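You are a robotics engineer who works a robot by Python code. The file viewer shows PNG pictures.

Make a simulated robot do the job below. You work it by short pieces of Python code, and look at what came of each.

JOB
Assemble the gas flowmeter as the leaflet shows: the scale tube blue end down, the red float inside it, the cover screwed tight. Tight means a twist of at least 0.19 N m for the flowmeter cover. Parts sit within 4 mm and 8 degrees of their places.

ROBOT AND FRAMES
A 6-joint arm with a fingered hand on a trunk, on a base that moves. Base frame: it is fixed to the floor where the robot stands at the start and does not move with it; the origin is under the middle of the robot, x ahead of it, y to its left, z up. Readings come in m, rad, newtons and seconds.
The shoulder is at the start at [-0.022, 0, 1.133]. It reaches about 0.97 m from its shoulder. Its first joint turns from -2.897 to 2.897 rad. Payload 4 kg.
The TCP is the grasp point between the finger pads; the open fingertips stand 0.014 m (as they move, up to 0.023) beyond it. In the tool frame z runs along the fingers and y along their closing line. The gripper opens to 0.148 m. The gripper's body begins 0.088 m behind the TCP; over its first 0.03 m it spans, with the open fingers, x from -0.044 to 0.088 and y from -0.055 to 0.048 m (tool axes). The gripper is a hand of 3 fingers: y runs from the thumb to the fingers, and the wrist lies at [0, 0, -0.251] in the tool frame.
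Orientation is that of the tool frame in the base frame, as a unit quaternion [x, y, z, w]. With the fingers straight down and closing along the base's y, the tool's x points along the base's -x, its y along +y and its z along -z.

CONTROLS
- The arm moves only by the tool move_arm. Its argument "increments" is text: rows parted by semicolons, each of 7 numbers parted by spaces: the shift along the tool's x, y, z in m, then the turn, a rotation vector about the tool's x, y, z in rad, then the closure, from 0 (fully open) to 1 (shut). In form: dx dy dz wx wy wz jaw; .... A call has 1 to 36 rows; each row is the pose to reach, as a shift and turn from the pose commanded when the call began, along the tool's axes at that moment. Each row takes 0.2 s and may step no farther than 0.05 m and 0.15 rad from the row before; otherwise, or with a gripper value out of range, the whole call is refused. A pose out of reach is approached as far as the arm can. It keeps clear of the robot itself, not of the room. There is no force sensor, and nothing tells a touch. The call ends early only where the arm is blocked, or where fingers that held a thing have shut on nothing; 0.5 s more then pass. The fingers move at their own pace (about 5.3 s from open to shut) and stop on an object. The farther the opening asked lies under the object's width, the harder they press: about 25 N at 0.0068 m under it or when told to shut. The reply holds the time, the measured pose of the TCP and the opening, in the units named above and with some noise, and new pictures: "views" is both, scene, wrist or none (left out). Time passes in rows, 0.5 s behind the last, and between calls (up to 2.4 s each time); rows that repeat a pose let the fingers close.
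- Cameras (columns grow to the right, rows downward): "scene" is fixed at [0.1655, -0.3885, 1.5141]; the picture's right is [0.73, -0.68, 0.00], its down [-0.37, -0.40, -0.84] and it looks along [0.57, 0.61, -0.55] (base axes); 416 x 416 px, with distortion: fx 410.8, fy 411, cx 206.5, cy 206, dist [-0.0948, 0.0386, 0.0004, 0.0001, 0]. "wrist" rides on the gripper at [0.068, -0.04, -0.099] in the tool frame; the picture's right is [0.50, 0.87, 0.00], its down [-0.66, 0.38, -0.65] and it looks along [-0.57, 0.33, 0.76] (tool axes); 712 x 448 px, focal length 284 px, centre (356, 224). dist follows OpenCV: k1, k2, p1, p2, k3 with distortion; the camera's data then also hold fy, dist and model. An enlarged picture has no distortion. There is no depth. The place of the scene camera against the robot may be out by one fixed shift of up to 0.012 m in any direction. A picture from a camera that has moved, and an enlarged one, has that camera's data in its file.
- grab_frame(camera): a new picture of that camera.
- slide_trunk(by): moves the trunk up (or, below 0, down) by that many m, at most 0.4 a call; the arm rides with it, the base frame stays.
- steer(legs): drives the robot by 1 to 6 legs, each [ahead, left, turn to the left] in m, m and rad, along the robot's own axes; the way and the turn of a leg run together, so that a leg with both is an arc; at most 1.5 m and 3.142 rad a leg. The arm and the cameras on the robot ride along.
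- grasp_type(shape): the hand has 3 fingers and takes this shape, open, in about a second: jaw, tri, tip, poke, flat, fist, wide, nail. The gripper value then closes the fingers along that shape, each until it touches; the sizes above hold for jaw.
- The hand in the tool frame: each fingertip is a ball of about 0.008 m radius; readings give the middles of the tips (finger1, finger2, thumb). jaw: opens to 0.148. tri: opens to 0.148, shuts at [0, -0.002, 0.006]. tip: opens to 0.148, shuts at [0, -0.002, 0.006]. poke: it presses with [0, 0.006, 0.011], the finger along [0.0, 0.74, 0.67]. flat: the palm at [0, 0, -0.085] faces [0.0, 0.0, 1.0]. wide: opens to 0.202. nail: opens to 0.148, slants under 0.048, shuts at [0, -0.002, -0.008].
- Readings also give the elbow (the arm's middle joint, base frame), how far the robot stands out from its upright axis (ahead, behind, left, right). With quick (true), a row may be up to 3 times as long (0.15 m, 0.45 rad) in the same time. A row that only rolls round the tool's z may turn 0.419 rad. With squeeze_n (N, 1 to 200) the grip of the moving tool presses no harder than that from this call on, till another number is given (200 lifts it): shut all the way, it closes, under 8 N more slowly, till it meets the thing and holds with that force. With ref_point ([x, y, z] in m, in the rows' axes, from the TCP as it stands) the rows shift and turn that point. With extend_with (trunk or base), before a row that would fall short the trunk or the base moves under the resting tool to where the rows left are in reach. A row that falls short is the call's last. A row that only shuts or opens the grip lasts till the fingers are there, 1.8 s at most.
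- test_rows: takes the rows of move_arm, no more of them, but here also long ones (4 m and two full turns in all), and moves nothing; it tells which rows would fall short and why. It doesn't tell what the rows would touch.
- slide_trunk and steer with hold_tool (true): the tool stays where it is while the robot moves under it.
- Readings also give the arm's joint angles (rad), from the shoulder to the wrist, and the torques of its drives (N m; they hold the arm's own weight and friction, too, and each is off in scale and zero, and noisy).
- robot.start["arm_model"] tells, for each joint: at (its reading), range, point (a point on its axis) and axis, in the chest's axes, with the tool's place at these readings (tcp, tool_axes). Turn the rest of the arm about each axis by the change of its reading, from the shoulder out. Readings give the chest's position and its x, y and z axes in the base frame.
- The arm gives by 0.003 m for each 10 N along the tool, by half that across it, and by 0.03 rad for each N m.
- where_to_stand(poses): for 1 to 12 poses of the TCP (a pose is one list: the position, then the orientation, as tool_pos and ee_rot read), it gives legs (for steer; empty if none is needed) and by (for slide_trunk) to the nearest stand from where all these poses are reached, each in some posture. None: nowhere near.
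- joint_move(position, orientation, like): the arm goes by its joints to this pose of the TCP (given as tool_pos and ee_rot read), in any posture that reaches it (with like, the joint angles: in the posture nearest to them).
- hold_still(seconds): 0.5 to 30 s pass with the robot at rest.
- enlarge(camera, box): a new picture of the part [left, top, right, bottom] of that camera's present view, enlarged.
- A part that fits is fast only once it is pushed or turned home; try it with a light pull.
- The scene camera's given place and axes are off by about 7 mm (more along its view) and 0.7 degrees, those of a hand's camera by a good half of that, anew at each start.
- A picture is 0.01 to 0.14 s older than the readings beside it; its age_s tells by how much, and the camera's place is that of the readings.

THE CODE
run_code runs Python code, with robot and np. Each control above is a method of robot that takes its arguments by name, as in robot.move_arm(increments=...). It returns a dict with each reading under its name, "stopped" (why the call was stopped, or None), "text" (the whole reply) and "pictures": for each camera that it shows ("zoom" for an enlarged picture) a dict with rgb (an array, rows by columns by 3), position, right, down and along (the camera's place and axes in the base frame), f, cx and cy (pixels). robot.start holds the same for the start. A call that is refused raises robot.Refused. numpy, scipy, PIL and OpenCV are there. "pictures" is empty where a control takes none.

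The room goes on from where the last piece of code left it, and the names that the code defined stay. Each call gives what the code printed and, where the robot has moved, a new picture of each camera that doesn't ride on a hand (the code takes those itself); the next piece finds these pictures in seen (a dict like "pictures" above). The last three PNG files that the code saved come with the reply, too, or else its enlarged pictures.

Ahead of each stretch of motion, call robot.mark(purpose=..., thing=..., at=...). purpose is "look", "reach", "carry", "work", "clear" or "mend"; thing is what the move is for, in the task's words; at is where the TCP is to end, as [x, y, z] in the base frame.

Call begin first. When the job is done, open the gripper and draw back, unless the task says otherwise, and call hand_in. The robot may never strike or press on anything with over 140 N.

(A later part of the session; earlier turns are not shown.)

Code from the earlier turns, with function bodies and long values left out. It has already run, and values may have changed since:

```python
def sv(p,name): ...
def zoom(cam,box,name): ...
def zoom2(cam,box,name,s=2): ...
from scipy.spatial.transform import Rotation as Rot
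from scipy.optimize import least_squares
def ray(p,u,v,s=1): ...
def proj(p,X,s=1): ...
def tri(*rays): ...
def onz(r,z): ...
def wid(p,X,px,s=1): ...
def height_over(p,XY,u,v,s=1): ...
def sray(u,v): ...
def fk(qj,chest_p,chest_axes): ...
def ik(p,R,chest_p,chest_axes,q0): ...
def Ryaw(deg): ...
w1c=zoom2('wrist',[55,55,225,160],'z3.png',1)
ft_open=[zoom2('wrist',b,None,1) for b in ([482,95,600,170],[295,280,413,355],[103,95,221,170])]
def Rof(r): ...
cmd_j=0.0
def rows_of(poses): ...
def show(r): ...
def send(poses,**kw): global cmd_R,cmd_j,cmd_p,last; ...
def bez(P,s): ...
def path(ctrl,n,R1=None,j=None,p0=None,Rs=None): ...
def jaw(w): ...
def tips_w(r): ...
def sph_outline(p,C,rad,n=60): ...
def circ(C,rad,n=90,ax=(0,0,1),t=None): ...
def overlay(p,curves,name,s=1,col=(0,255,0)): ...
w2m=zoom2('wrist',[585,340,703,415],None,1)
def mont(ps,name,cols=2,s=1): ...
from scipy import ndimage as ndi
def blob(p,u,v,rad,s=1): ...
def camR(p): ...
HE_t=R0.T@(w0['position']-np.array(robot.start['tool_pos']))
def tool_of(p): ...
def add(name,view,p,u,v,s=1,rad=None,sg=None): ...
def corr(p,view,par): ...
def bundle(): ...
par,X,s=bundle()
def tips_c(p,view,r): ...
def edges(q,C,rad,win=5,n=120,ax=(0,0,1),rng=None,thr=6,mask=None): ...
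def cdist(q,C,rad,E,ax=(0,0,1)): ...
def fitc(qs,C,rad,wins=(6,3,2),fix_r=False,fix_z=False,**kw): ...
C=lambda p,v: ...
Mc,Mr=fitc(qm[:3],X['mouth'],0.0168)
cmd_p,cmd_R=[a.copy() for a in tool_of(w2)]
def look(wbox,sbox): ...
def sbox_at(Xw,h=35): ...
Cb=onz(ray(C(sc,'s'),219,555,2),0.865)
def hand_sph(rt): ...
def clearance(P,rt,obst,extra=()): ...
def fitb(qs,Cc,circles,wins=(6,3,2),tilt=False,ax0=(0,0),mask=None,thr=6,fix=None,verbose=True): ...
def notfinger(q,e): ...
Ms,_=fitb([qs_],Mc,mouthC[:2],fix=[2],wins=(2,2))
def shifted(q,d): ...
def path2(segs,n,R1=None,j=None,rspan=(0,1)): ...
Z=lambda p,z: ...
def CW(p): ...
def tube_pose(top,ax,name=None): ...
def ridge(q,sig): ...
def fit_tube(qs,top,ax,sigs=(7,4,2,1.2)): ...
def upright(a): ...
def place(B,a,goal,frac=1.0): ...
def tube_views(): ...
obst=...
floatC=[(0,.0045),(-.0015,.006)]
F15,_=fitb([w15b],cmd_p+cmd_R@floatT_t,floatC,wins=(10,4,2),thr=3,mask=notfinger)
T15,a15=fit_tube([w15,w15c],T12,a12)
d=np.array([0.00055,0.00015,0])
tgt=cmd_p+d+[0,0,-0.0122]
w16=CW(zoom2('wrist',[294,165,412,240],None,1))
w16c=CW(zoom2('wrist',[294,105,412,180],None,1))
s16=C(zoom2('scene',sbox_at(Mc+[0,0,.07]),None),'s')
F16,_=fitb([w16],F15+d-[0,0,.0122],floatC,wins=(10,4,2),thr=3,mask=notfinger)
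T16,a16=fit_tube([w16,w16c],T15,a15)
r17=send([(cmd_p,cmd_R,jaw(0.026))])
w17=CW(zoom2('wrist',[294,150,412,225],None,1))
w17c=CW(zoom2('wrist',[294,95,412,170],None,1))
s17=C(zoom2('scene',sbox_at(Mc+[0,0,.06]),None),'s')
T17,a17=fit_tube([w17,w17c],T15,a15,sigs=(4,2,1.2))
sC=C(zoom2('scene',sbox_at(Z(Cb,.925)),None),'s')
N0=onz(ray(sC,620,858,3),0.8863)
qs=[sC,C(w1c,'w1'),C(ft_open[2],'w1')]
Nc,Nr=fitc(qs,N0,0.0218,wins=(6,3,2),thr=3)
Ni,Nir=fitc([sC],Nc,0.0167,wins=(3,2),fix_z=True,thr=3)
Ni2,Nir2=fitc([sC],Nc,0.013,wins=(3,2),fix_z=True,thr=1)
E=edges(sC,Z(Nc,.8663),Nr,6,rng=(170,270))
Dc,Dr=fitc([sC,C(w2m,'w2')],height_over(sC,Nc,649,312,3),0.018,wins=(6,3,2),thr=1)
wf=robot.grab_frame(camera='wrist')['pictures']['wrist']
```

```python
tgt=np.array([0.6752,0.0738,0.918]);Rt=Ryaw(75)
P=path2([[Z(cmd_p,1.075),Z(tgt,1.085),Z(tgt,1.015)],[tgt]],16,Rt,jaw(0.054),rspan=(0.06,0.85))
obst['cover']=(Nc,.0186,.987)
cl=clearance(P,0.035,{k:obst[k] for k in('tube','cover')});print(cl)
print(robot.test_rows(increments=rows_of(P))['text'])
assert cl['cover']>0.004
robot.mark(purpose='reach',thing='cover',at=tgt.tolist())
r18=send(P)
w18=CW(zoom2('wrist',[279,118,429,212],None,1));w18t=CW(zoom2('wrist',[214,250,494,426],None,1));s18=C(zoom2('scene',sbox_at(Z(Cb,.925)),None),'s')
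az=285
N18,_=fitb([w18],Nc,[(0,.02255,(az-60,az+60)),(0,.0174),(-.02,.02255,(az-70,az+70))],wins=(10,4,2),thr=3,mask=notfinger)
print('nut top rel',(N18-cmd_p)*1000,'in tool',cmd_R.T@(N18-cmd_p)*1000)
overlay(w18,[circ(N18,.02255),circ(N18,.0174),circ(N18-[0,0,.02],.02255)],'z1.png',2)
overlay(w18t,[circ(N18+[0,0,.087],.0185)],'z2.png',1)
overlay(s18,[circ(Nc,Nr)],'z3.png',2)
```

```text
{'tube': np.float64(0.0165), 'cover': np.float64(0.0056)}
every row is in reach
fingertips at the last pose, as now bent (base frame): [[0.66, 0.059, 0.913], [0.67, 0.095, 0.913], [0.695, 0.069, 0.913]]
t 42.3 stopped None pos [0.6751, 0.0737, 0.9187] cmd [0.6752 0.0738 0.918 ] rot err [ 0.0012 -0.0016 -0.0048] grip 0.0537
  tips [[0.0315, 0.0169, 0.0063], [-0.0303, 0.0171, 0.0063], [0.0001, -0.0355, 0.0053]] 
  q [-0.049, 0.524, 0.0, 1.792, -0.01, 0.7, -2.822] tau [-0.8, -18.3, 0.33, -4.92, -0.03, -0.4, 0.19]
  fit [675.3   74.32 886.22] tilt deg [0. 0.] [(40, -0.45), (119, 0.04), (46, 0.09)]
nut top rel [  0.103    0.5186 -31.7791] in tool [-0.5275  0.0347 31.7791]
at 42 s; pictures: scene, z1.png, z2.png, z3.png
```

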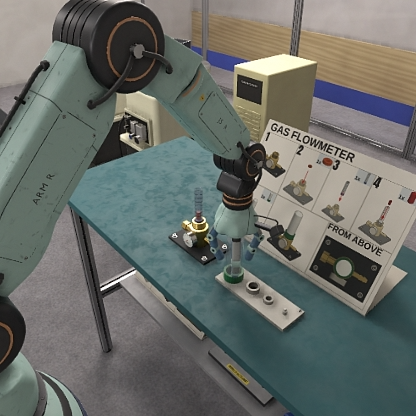

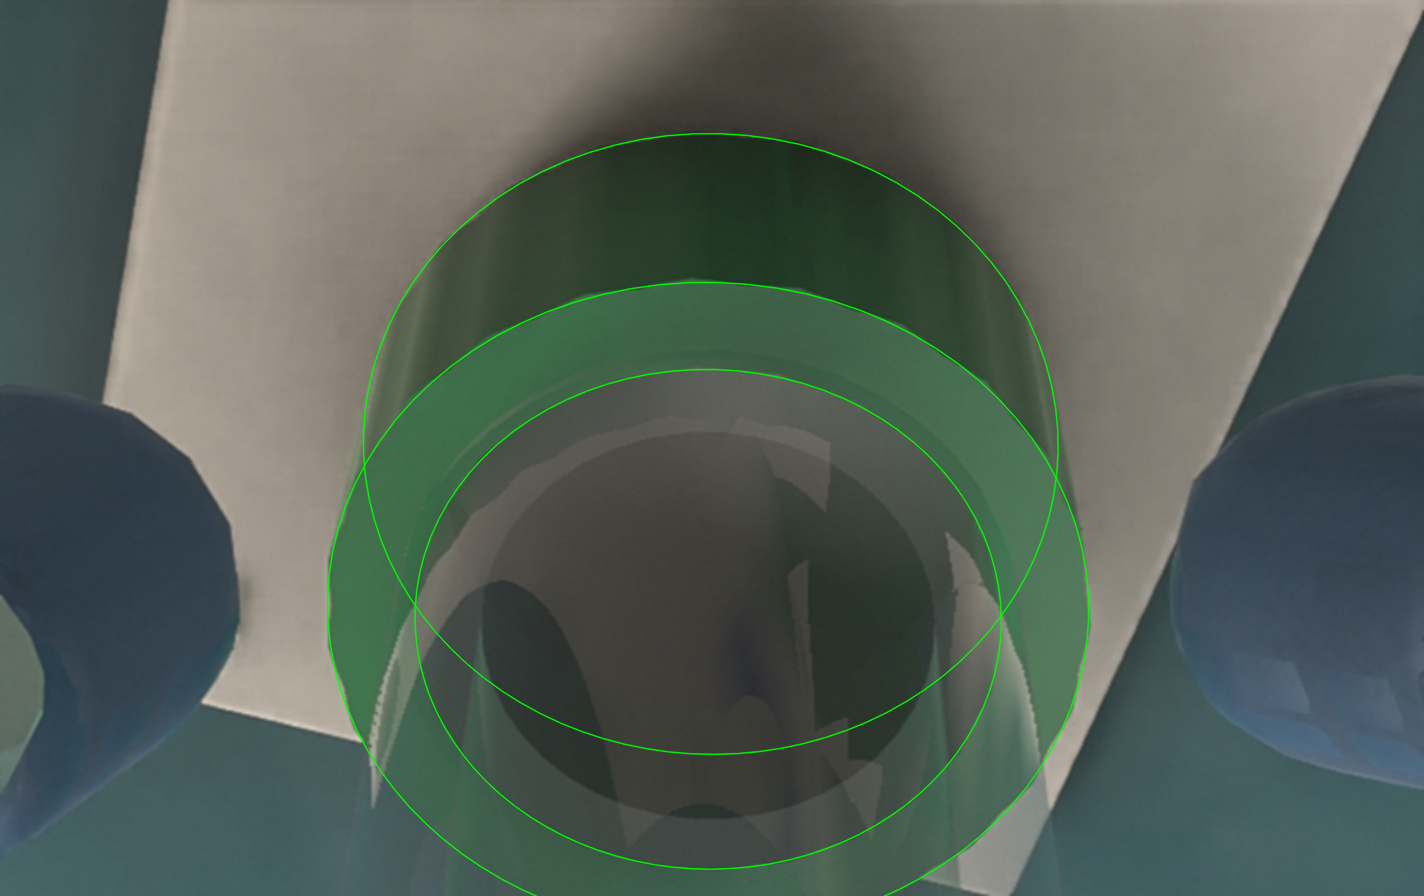

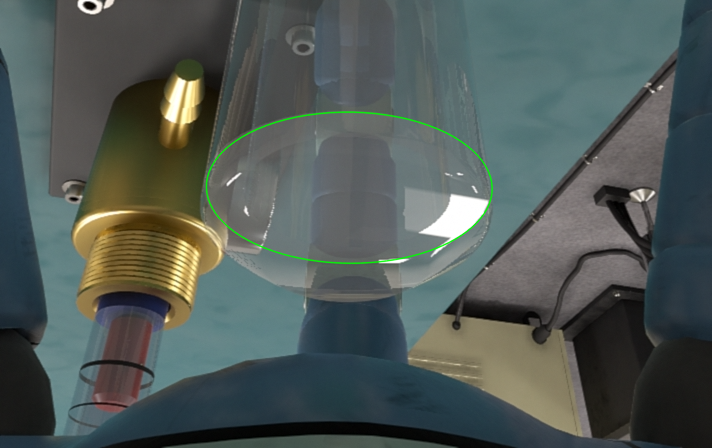

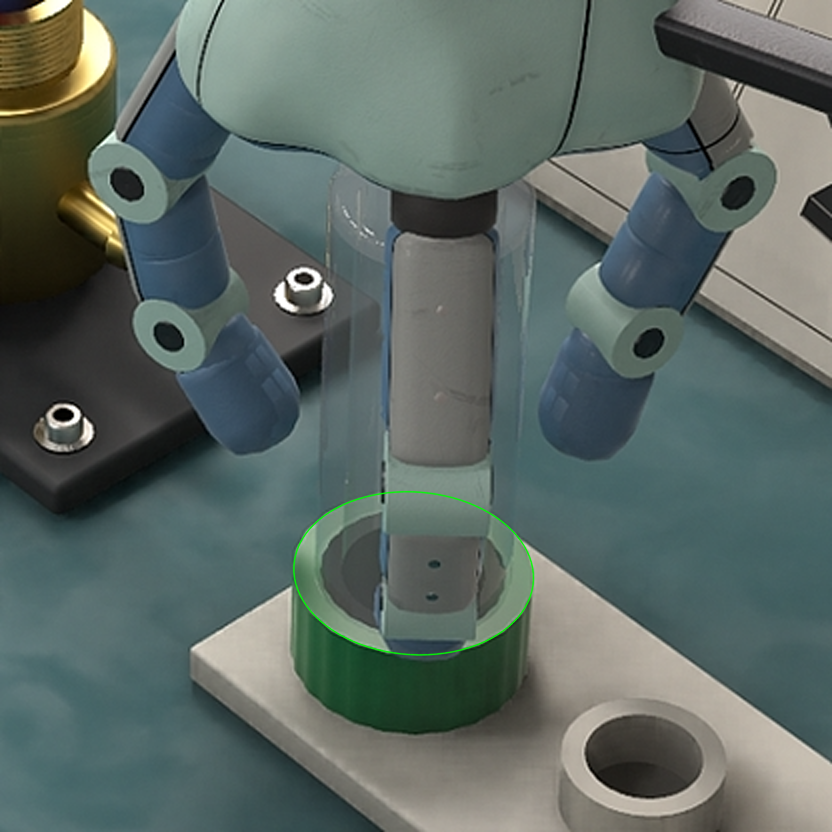

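```python
tgt=cmd_p+[0,0.0004,0]
r19=send([(tgt,cmd_R,1.0),(tgt,cmd_R,1.0)],squeeze_n=20)
def cover_pose(N,a,az,tag=''):
    w=CW(zoom2('wrist',[274,118,434,218],None,1));wt=CW(zoom2('wrist',[244,255,464,393],None,1))
    nutC=[(0,.0226,(az-60,az+60)),(0,.0174),(-.02,.02255,(az-60,az+60))]
    N,_=fitb([w],N,nutC,wins=(12,6),thr=3,mask=notfinger,ax0=a[:2],verbose=False)
    N,a=fitb([w],N,nutC,wins=(5,3,2),thr=3,mask=notfinger,tilt=True,ax0=a[:2])
    print('  in tool',cmd_R.T@(N-cmd_p)*1000,'axis',np.degrees(cmd_R.T@a)[:2])
    return N,a,w,wt
def cover_curves(N,a): return [circ(N,.02255,ax=a),circ(N,.0174,ax=a),circ(N-a*.02,.02255,ax=a),circ(N+a*.087,.0185,ax=a)]
N19,a19,w19,w19t=cover_pose(N18,np.array([0,0,1.]),285)
s19=C(zoom2('scene',sbox_at(Z(Cb,.925)),None),'s')
overlay(w19,cover_curves(N19,a19),'z1.png',2);overlay(w19t,cover_curves(N19,a19),'z2.png',2);overlay(s19,cover_curves(N19+Nc-N18,a19),'z3.png',2)
```

```text
t 43.9 stopped None pos [0.6757, 0.0745, 0.9174] cmd [0.6752 0.0742 0.918 ] rot err [ 0.0012 -0.0016 -0.0048] grip 0.0324
  tips [[0.0205, 0.0123, 0.0046], [-0.0199, 0.0104, 0.005], [0.0001, -0.0225, 0.005]] 
  q [-0.051, 0.524, 0.0, 1.791, -0.012, 0.702, -2.82] tau [-0.39, -17.8, 0.01, -5.28, -0.04, -0.38, 0.07]
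  fit [675.09  74.28 887.64] tilt deg [ 0.28 -0.23] [(37, 0.29), (85, 0.04), (40, -0.09)]
  in tool [-0.043   0.1299 30.358 ] axis [ 0.1508 -0.329 ]
at 44 s; pictures: scene, z1.png, z2.png, z3.png
```

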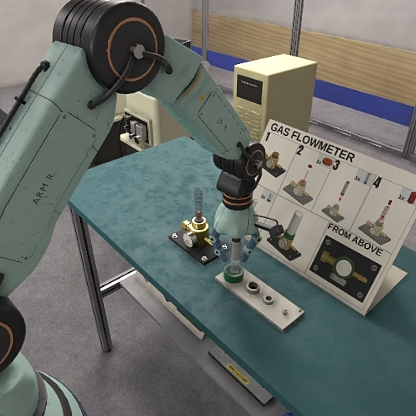

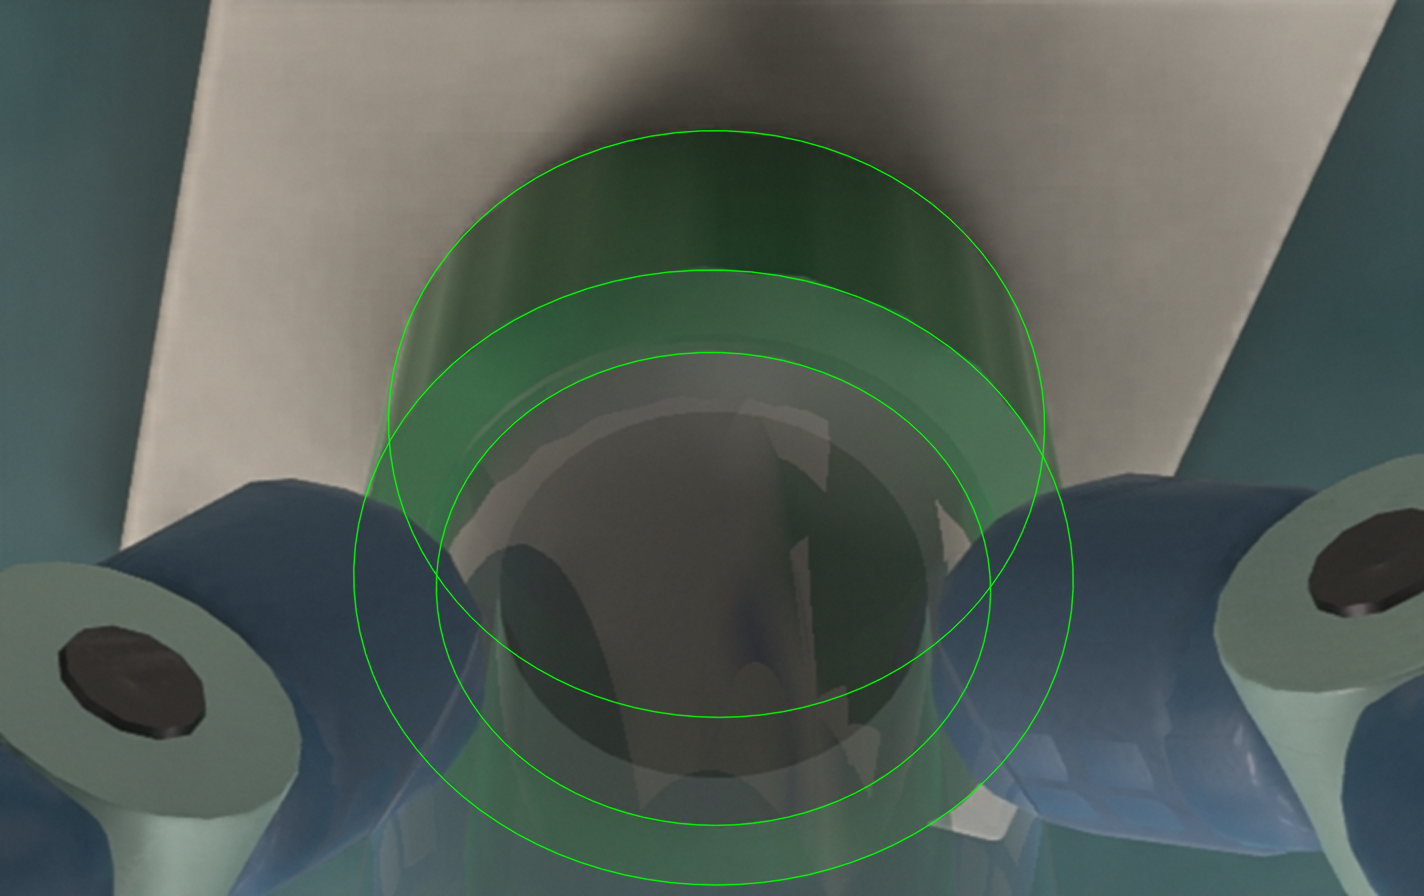

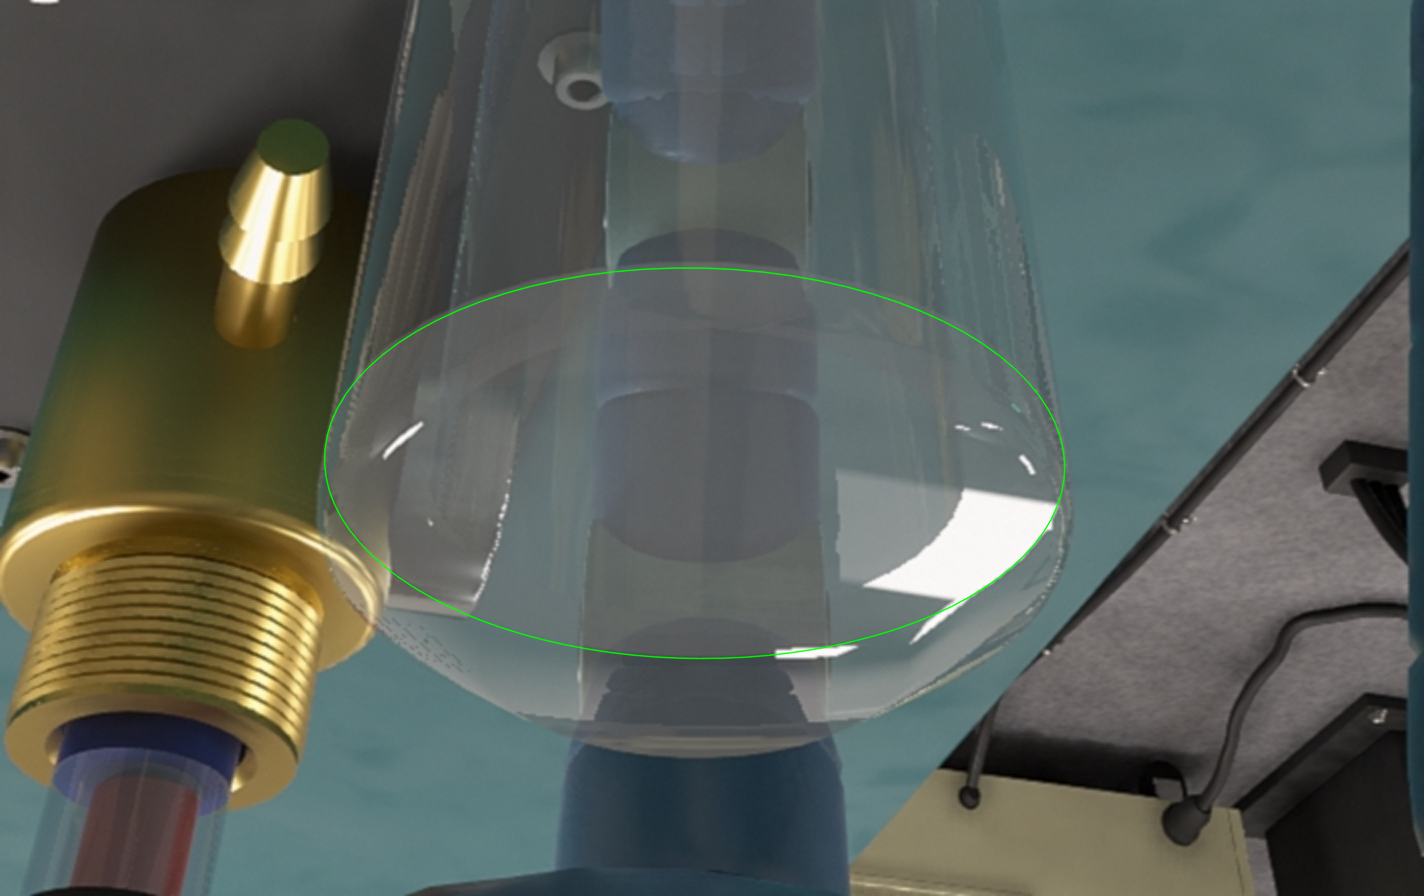

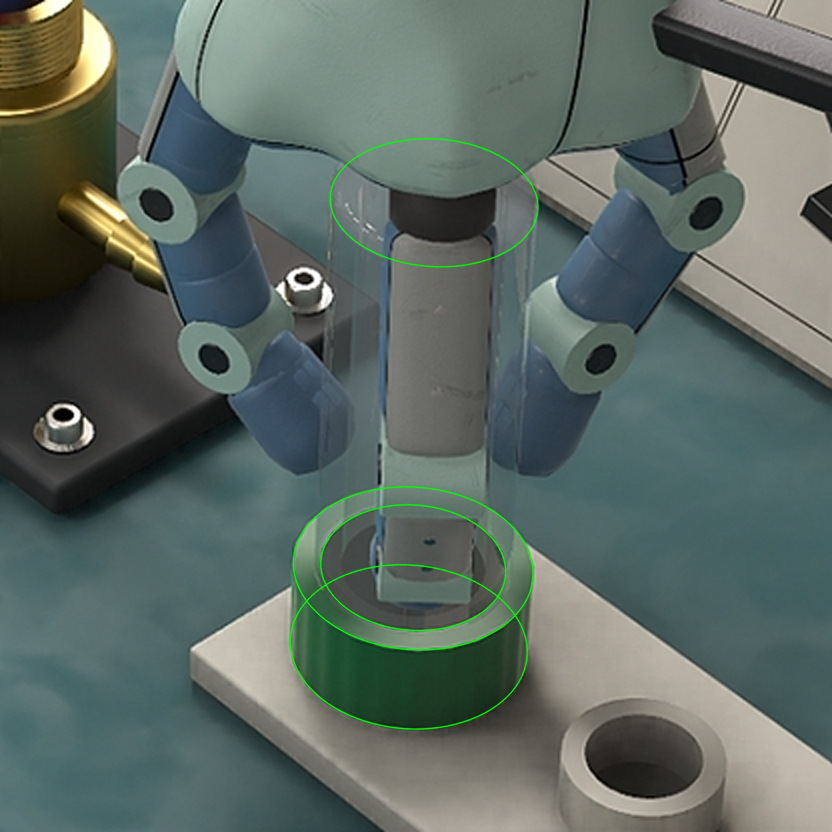

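```python
nut_t=cmd_R.T@(N19-cmd_p);nax_t=cmd_R.T@a19
tgt=np.array([0.7040,0.2213,1.079]);Rt=Ryaw(93)
P=path2([[Z(cmd_p,1.0)],[Z(cmd_p,1.11),Z(tgt,1.135),tgt]],15,Rt,rspan=(0.3,0.95))
ex=[(np.array([.018*np.cos(t),.018*np.sin(t),.046]),.005) for t in np.linspace(0,6.28,12)]
cl=clearance(P,0.024,{'tube':obst['tube']},extra=ex);print(cl)
print(robot.test_rows(increments=rows_of(P))['text'])
assert cl['tube']>0.007
robot.mark(purpose='carry',thing='cover',at=[0.704,0.2213,0.97])
r20=send(P)
N20,a20,w20,w20t=cover_pose(cmd_p+cmd_R@nut_t,cmd_R@nax_t,303)
w20m=CW(zoom2('wrist',[294,75,412,150],None,1))
s20=C(zoom2('scene',sbox_at(Mc+[0,0,.075]),None),'s')
M20,_=fitb([w20m],Mc,[(0,.012,(303-80,303+80)),(0,.0165,(303+95,303+120)),(0,.0165,(303-120,303-95))],wins=(8,3,2))
print('nut bottom rel mouth',(N20-a20*.02-M20)*1000)
overlay(w20,cover_curves(N20,a20),'z1.png',1);overlay(w20m,[circ(M20,.012),circ(M20,.0165)],'z2.png',2);overlay(s20,cover_curves(N20+Ms-M20,a20),'z3.png',3)
```

```text
{'tube': np.float64(0.0101)}
every row is in reach
fingertips at the last pose, as now bent (base frame): [[0.692, 0.201, 1.075], [0.691, 0.241, 1.075], [0.726, 0.223, 1.075]]
t 47.2 stopped None pos [0.7045, 0.2214, 1.0798] cmd [0.704  0.2213 1.079 ] rot err [ 0.0044 -0.0041 -0.0043] grip 0.0324
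  tips [[0.0205, 0.0123, 0.0046], [-0.0199, 0.0104, 0.005], [0.0001, -0.0225, 0.005]] 
  q [-0.326, 0.436, 0.0, 1.419, -0.042, 1.166, -2.852] tau [-0.92, -18.42, 0.22, -6.91, 0.03, -0.41, 0.09]
  fit [ 703.79  221.33 1048.67] tilt deg [ 0.33 -0.22] [(35, 0.09), (89, 0.02), (40, 0.02)]
  in tool [-0.0388  0.2061 30.3344] axis [ 0.2373 -0.3148]
  fit [703.99 219.9  933.56] tilt deg [0. 0.] [(53, 0.06), (12, -0.34), (12, -0.49)]
nut bottom rel mouth [-0.3137  1.5074 95.1044]
at 47 s; pictures: scene, z1.png, z2.png, z3.png
```

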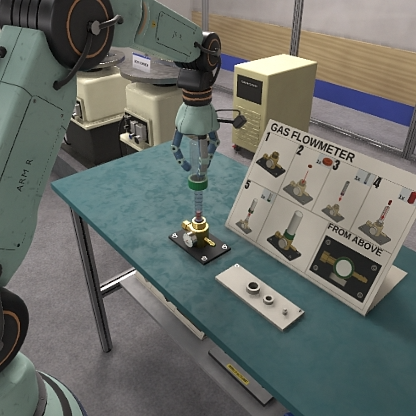

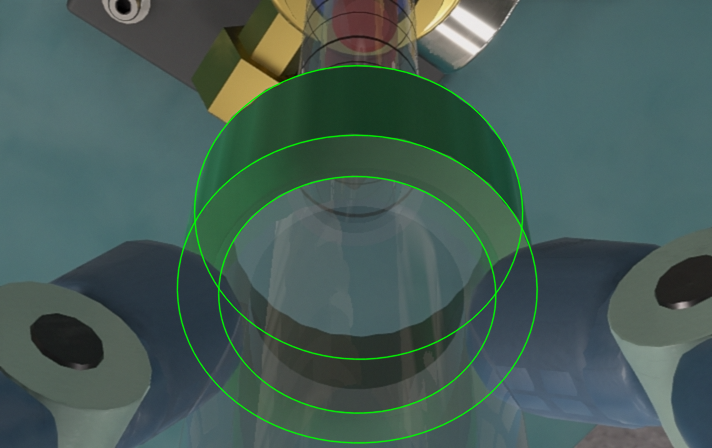

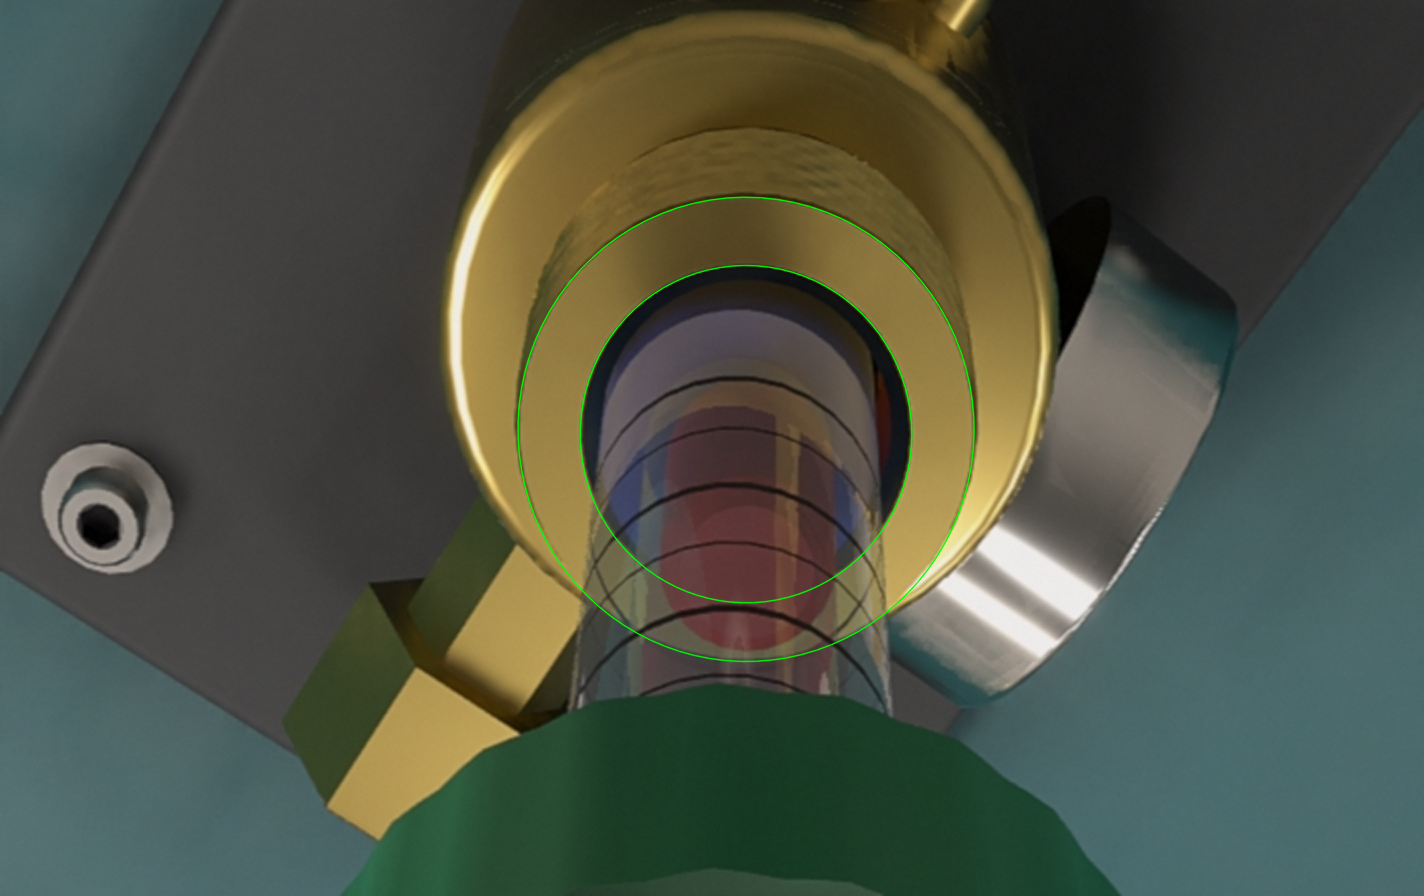

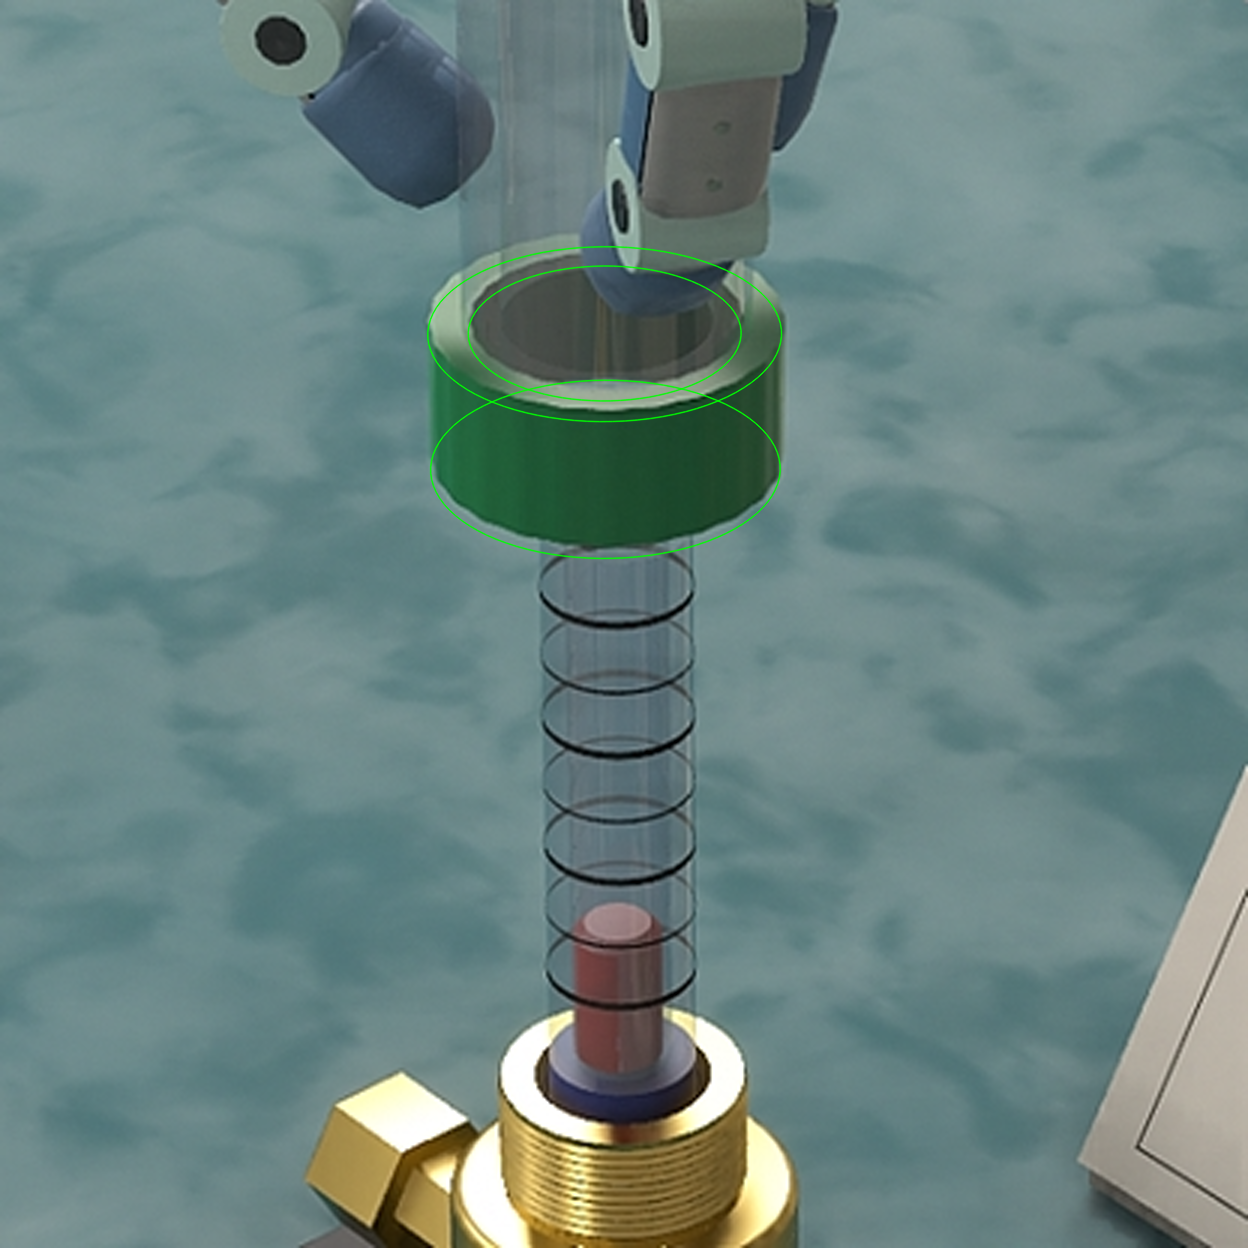

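```python
d=np.array([0.0003,-0.001,0]);tgt=cmd_p+d+[0,0,-0.090]
r21=send(path([cmd_p+d+[0,0,-.01],tgt],9))
def cover_scene(Ninit,a,zc=.03):
    s=C(zoom2('scene',sbox_at(Mc+[0,0,zc]),None),'s');return s
N21,a21,w21,w21t=cover_pose(cmd_p+cmd_R@nut_t,cmd_R@nax_t,303)
w21m=CW(zoom2('wrist',[254,70,454,196],None,1))
s21=C(zoom2('scene',sbox_at(Mc+[0,0,.02]),None),'s')
nutS=[(0,.0226,(228-80,228+80)),(0,.0174,(228-90,228+60)),(-.02,.02255,(228-80,228+80))]
Ns,_=fitb([s21],Z(Ms,N21[2]+.0006),nutS,wins=(5,3,2),fix=[2],ax0=a21[:2],mask=notfinger)
print('scene: nut bottom rel mouth',(Ns-a21*.02-Ms)*1000)
scr={n:X[n]+(Mc-X['mouth'])*0 for n in('sNR','sNL','sFR')}
overlay(w21m,cover_curves(N21,a21)+[circ(v,.002) for v in scr.values()],'z1.png',2);overlay(s21,cover_curves(Ns,a21)+[circ(Ms,.0165)],'z3.png',3)
```

```text
t 49.3 stopped None pos [0.7039, 0.2204, 0.9905] cmd [0.7043 0.2203 0.989 ] rot err [ 0.0043 -0.0013 -0.0043] grip 0.0324
  tips [[0.0205, 0.0123, 0.0046], [-0.0199, 0.0104, 0.005], [0.0001, -0.0225, 0.005]] 
  q [-0.318, 0.534, 0.0, 1.529, -0.045, 0.958, -2.852] tau [-1.04, -19.21, 0.25, -6.29, 0.0, -0.37, 0.16]
  fit [704.08 220.34 958.67] tilt deg [ 0.39 -0.3 ] [(40, 0.08), (79, -0.01), (40, -0.08)]
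  in tool [-0.0556  0.2165 30.3295] axis [ 0.3162 -0.3691]
  fit [703.7  220.2  959.27] tilt deg [ 0.39 -0.3 ] [(49, -0.03), (50, 0.01), (53, 0.07)]
scene: nut bottom rel mouth [-0.2977 -0.9053  6.4677]
at 49 s; pictures: scene, z1.png, z3.png
```

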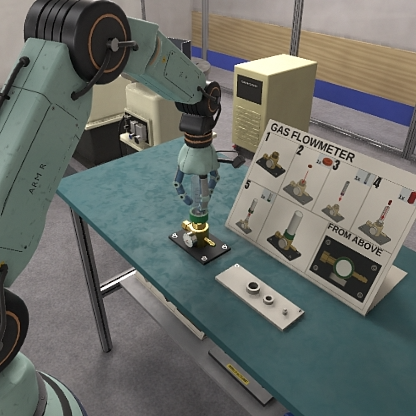

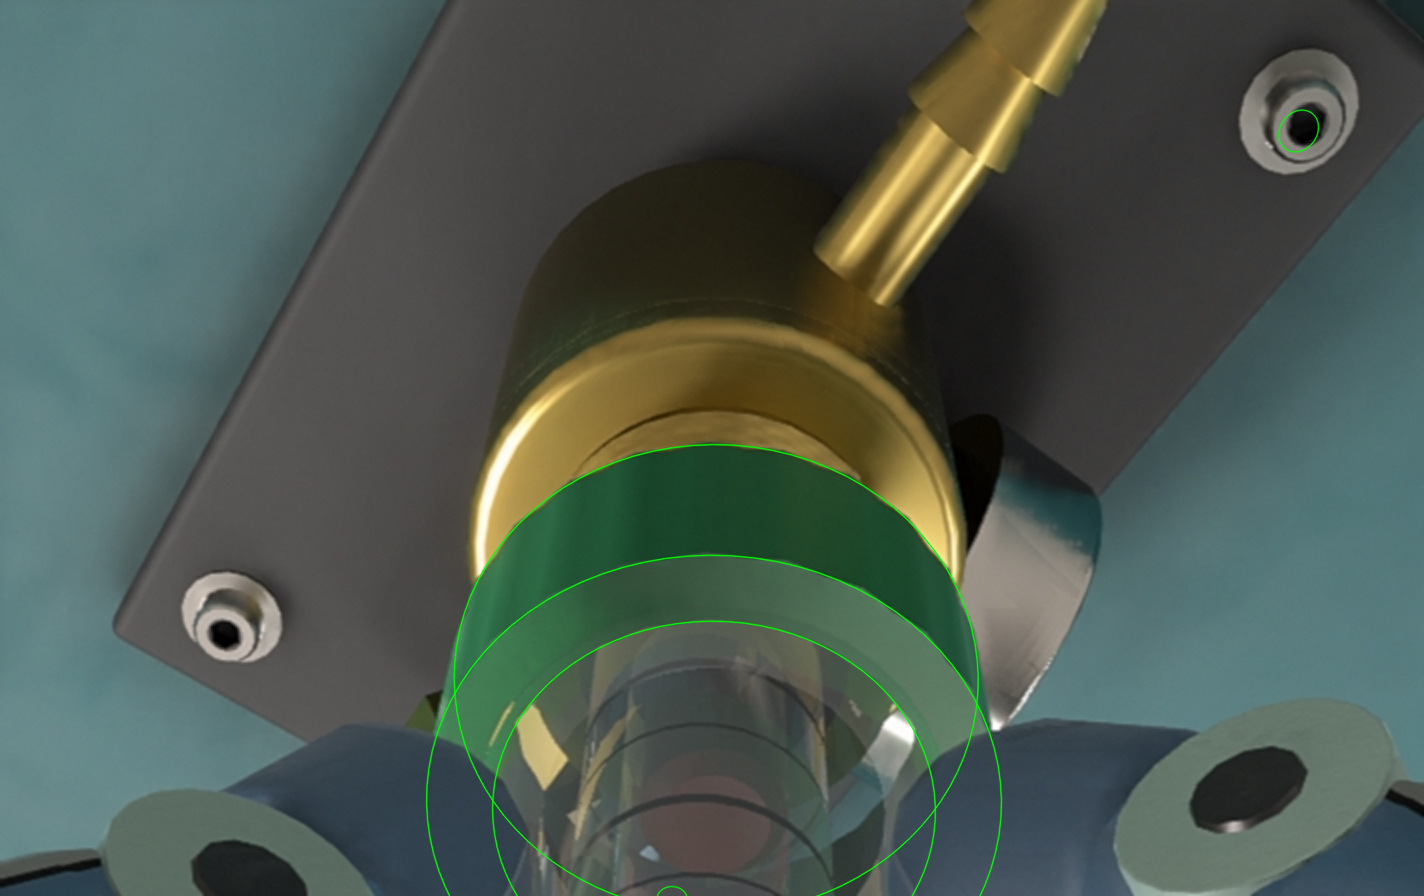

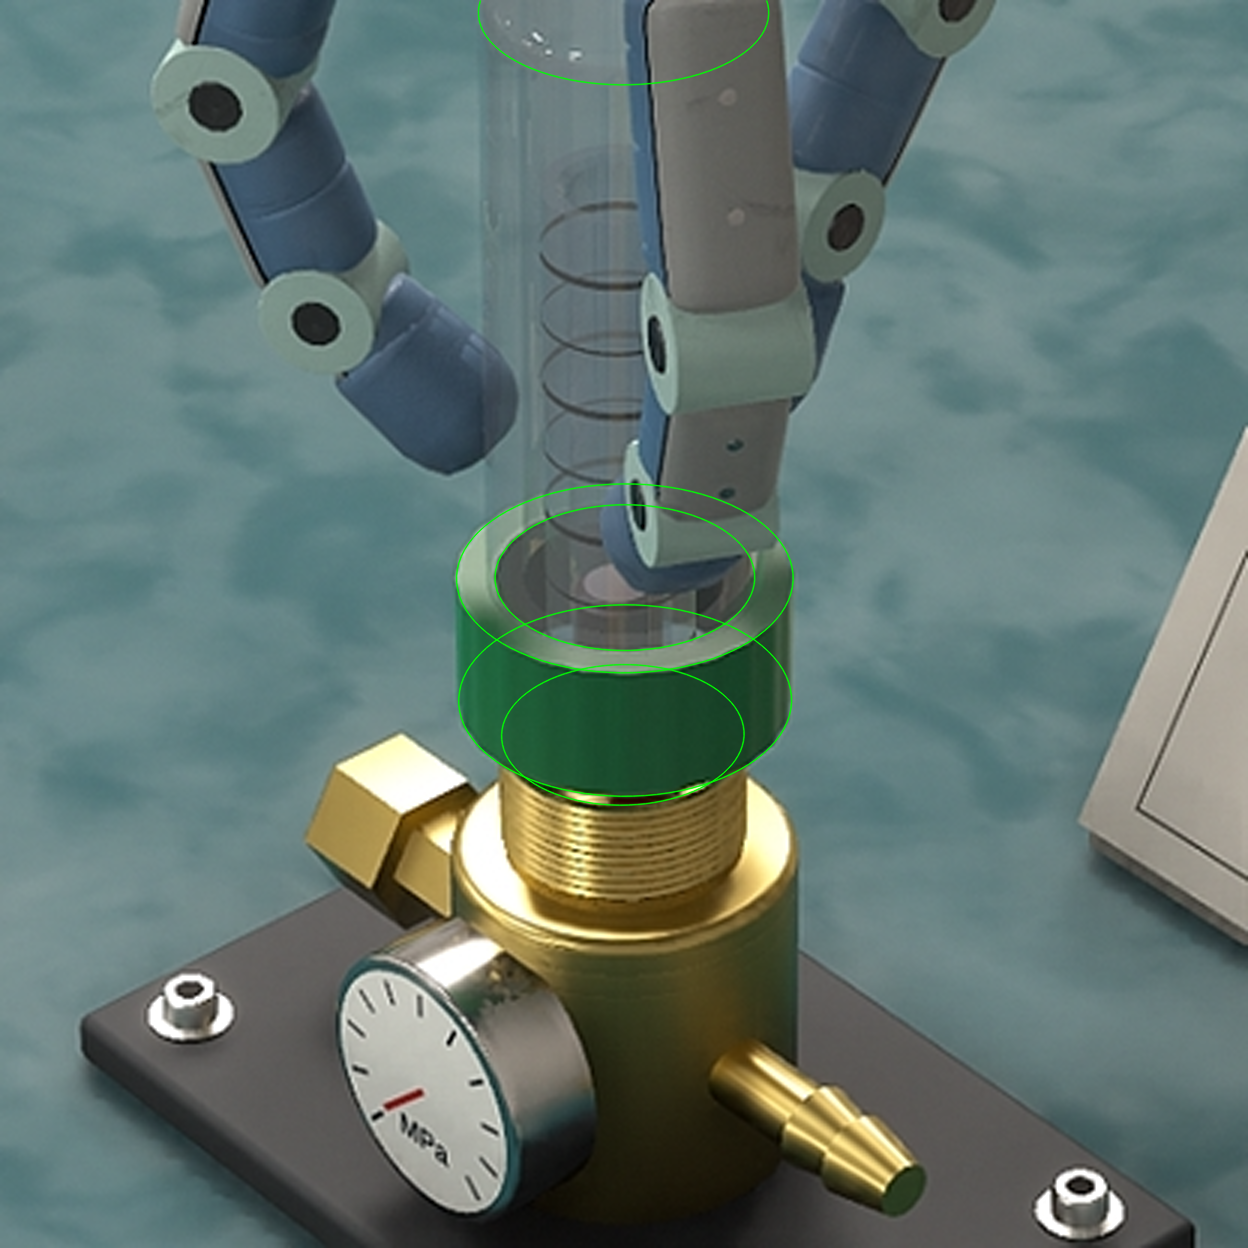

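```python
o,dl=ray(w21m,468,555,2);_,dr=ray(w21m,968,555,2)
Bc=onz((o,(dl+dr)/2),0.9135);rt=w21m['right'][:2]/np.linalg.norm(w21m['right'][:2])
vs=Ms[:2]-s21['position'][:2];vs/=np.linalg.norm(vs);rs=np.array([vs[1],-vs[0]])
off=np.linalg.solve(np.array([rt,rs]),[((N21-a21*.02)-Bc)[:2]@rt,(Ns-a21*.02-Ms)[:2]@rs]);print('offset',off*1000)
print('shoulder z',height_over(s21,Ms[:2]-vs*0.022,625,940,3)[2]-Ms[2])
def nut_height(z0):
    s=C(zoom2('scene',sbox_at(Mc+[0,0,.02]),None),'s')
    # green front edges along the line of sight, with the nut on the body's axis
    zz=np.arange(0.905,0.965,0.0001);best=[]
    for da in np.radians(np.linspace(-35,35,15)):
        e=Rot.from_euler('z',da).apply(np.r_[-vs,0])*0.02255
        uv=proj(s,np.c_[np.tile((Ms+e)[:2],(len(zz),1)),zz])
        pr=np.stack([ndi.map_coordinates(s['rgb'][...,c].astype(float),[uv[:,1]-.5,uv[:,0]-.5],order=1) for c in range(3)],1)
        g=(pr[:,1]>1.6*pr[:,0])&(pr[:,1]>1.3*pr[:,2])
        if g.any(): best.append(zz[g.argmax()])
    zb=np.median(best)
    E=edges(s,Z(Ms,zb),.02255,2.5,rng=(228-40,228+40),n=40)
    zb=least_squares(lambda y:cdist(s,Z(Ms,y[0]),.02255,E),[zb],loss='cauchy',x_scale=1e-3).x[0]
    print('  nut bottom rel mouth %.2f mm; free expectation %.2f'%((zb-Ms[2])*1000,(cmd_p[2]-0.989)*1000+z0))
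    return (zb-Ms[2])*1000,s
h0,_=nut_height(6)
assert np.linalg.norm(off)<0.001
d=np.r_[-off,0];tgt=cmd_p+d+[0,0,-(h0+7)/1000]
r22=send(path([cmd_p+d+[0,0,-.002],tgt],5))
h,s22=nut_height(h0)
N22,a22,w22,w22t=cover_pose(cmd_p+cmd_R@nut_t,cmd_R@nax_t,303)
overlay(w22,cover_curves(N22,a22),'z1.png',1);overlay(s22,[],'z3.png',2)
```

```text
offset [ 0.2452 -0.293 ]
shoulder z -0.01847332102141741
  nut bottom rel mouth 5.80 mm; free expectation 6.00
t 50.5 stopped None pos [0.704, 0.2204, 0.9785] cmd [0.7041 0.2206 0.9762] rot err [ 0.0044 -0.0041 -0.0043] grip 0.0324
  tips [[0.0205, 0.0123, 0.0046], [-0.0199, 0.0104, 0.005], [0.0001, -0.0225, 0.005]] 
  q [-0.318, 0.55, 0.0, 1.539, -0.045, 0.93, -2.85] tau [-1.2, -19.02, 0.28, -6.62, -0.09, -0.36, 0.1]
  nut bottom rel mouth -6.02 mm; free expectation -7.00
  fit [703.77 220.71 945.65] tilt deg [ 0.42 -0.16] [(40, 0.09), (75, 0.04), (40, -0.05)]
  in tool [-0.1274  0.2759 30.5582] axis [ 0.1841 -0.4106]
at 51 s; pictures: scene, z1.png, z3.png
```

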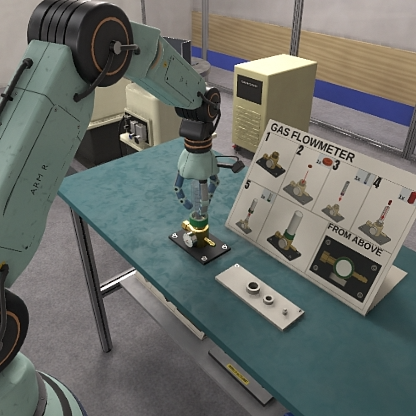

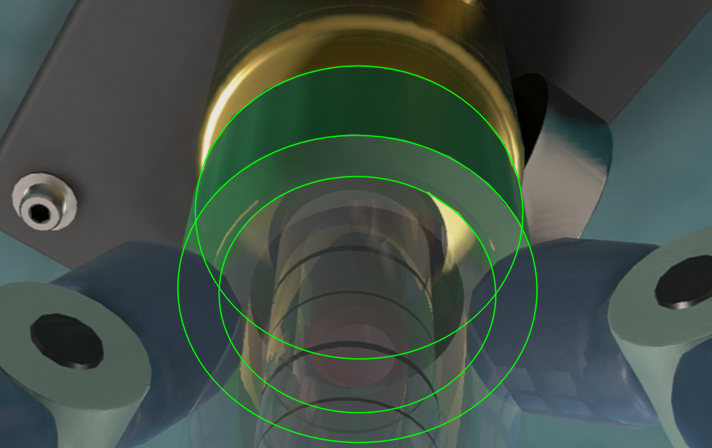

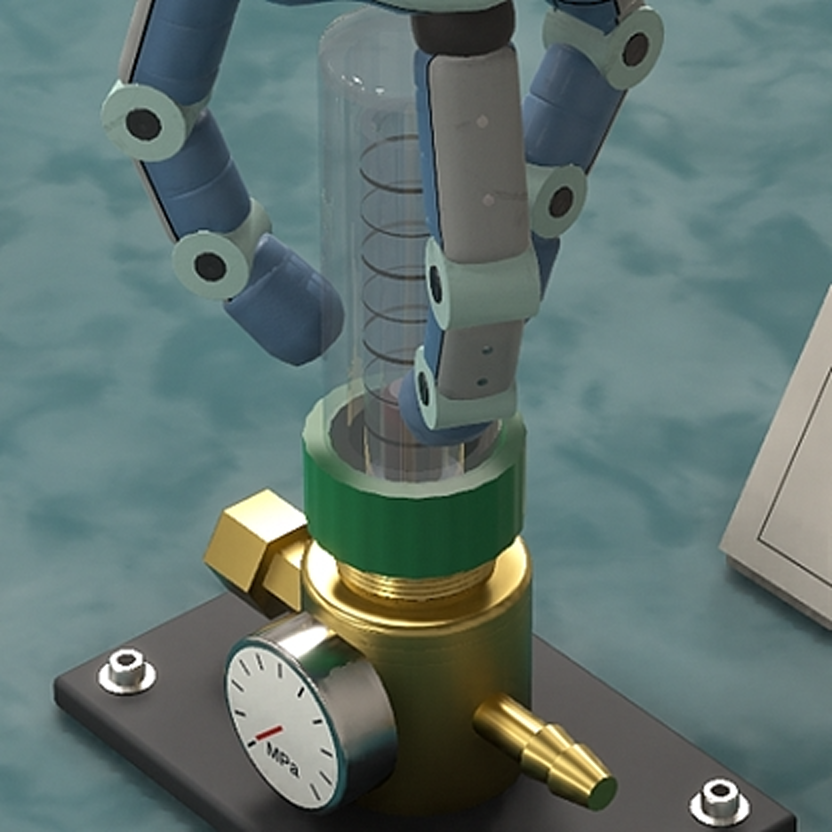

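```python
tgt=cmd_p+[0,0,-0.0095]
r23=send(path([tgt],5))
h,s23=nut_height(h0+0.7)
N23,a23,w23,w23t=cover_pose(cmd_p+cmd_R@nut_t,cmd_R@nax_t,303)
overlay(w23,cover_curves(N23,a23),'z1.png',1);overlay(s23,[],'z3.png',2)
```

```text
t 51.7 stopped None pos [0.7034, 0.2228, 0.9713] cmd [0.7041 0.2206 0.9667] rot err [ 0.003  -0.0056 -0.0043] grip 0.0327
  tips [[0.0195, 0.012, 0.0047], [-0.0199, 0.0104, 0.005], [0.0002, -0.0219, 0.0043]] 
  q [-0.318, 0.56, 0.0, 1.543, -0.047, 0.915, -2.848] tau [-0.67, -15.53, 0.09, -3.86, -0.1, -0.55, 0.15]
  nut bottom rel mouth -11.70 mm; free expectation -15.80
  fit [703.8  220.46 937.15] tilt deg [0.48 0.27] [(40, 0.13), (82, -0.05), (40, -0.01)]
  in tool [ 0.123   0.265  29.5565] axis [-0.2426 -0.492 ]
at 52 s; pictures: scene, z1.png, z3.png
```

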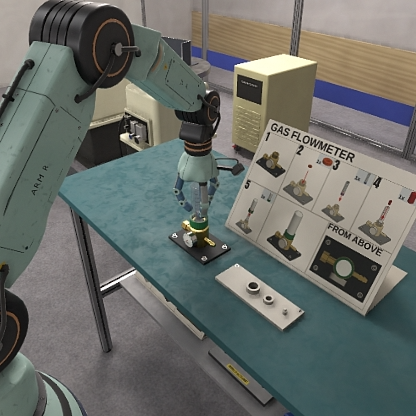

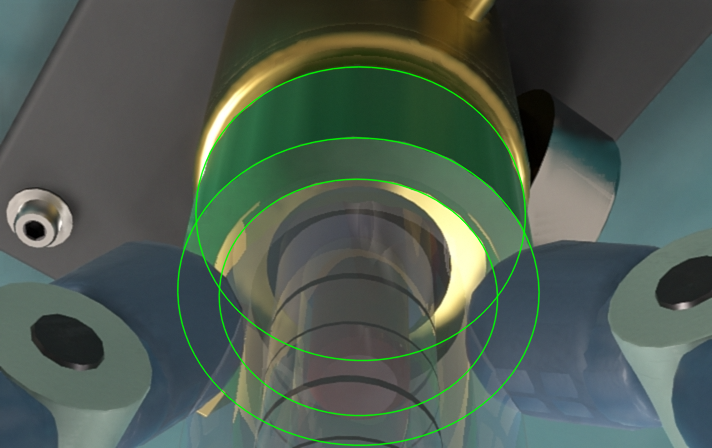

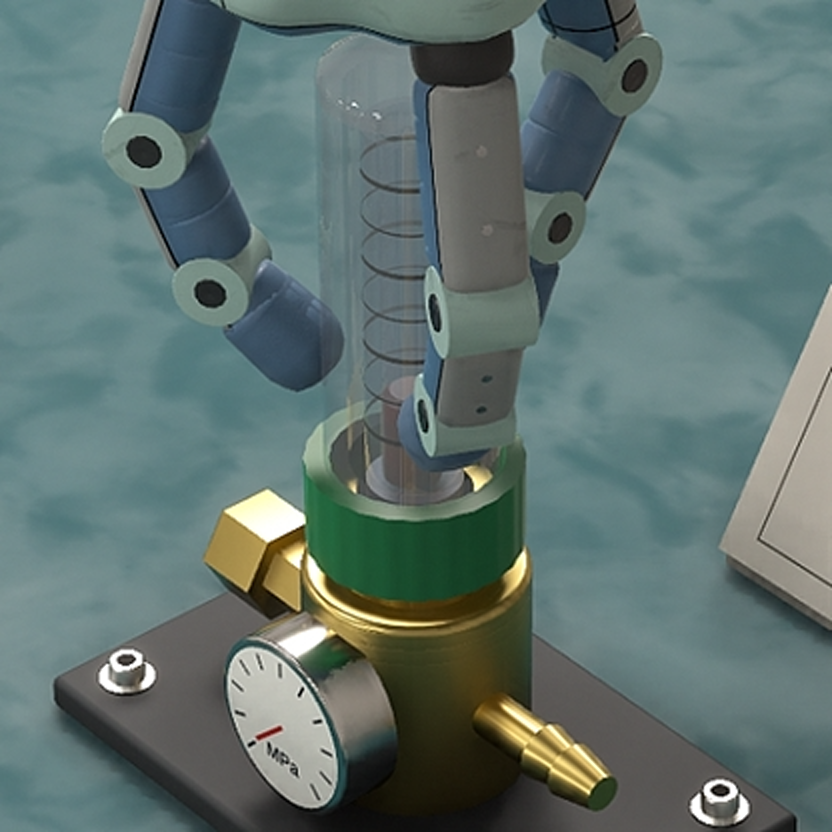

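```python
def roll(ang,n,j=None,**kw):
    j=cmd_j if j is None else j
    wts=np.ones(n)
    if n>=4: wts[0]=wts[-1]=0.5
    a=np.cumsum(wts)/wts.sum()*ang
    return send([(cmd_p,cmd_R@Rot.from_rotvec([0,0,x]).as_matrix(),j) for x in a],**kw)
def az_now(): 
    c=cmd_R@HE_t;return np.degrees(np.arctan2(c[1],c[0]))%360
robot.mark(purpose='work',thing='cover',at=cmd_p.tolist())
r24=roll(np.pi,10)
h,s24=nut_height(h0+0.7)
N24,a24,w24,w24t=cover_pose(cmd_p+cmd_R@nut_t,cmd_R@nax_t,az_now())
overlay(w24,cover_curves(N24,a24),'z1.png',1);overlay(s24,[],'z3.png',2)
```

```text
t 54.1 stopped None pos [0.7041, 0.221, 0.9707] cmd [0.7041 0.2206 0.9667] rot err [-0.0013 -0.0043  0.0042] grip 0.0328
  tips [[0.0192, 0.011, 0.0055], [-0.0194, 0.0118, 0.0047], [0.0002, -0.0219, 0.0043]] 
  q [-0.319, 0.562, 0.0, 1.543, -0.052, 0.918, 0.29] tau [-0.98, -15.62, -0.03, -4.25, 0.04, -0.41, 0.16]
  nut bottom rel mouth -12.45 mm; free expectation -15.80
  fit [703.74 221.4  938.73] tilt deg [-0.4   0.11] [(13, 1.07), (63, -0.03), (40, -0.12)]
  in tool [ 0.822  -0.2692 27.9774] axis [ 0.1258 -0.3914]
at 54 s; pictures: scene, z1.png, z3.png
```

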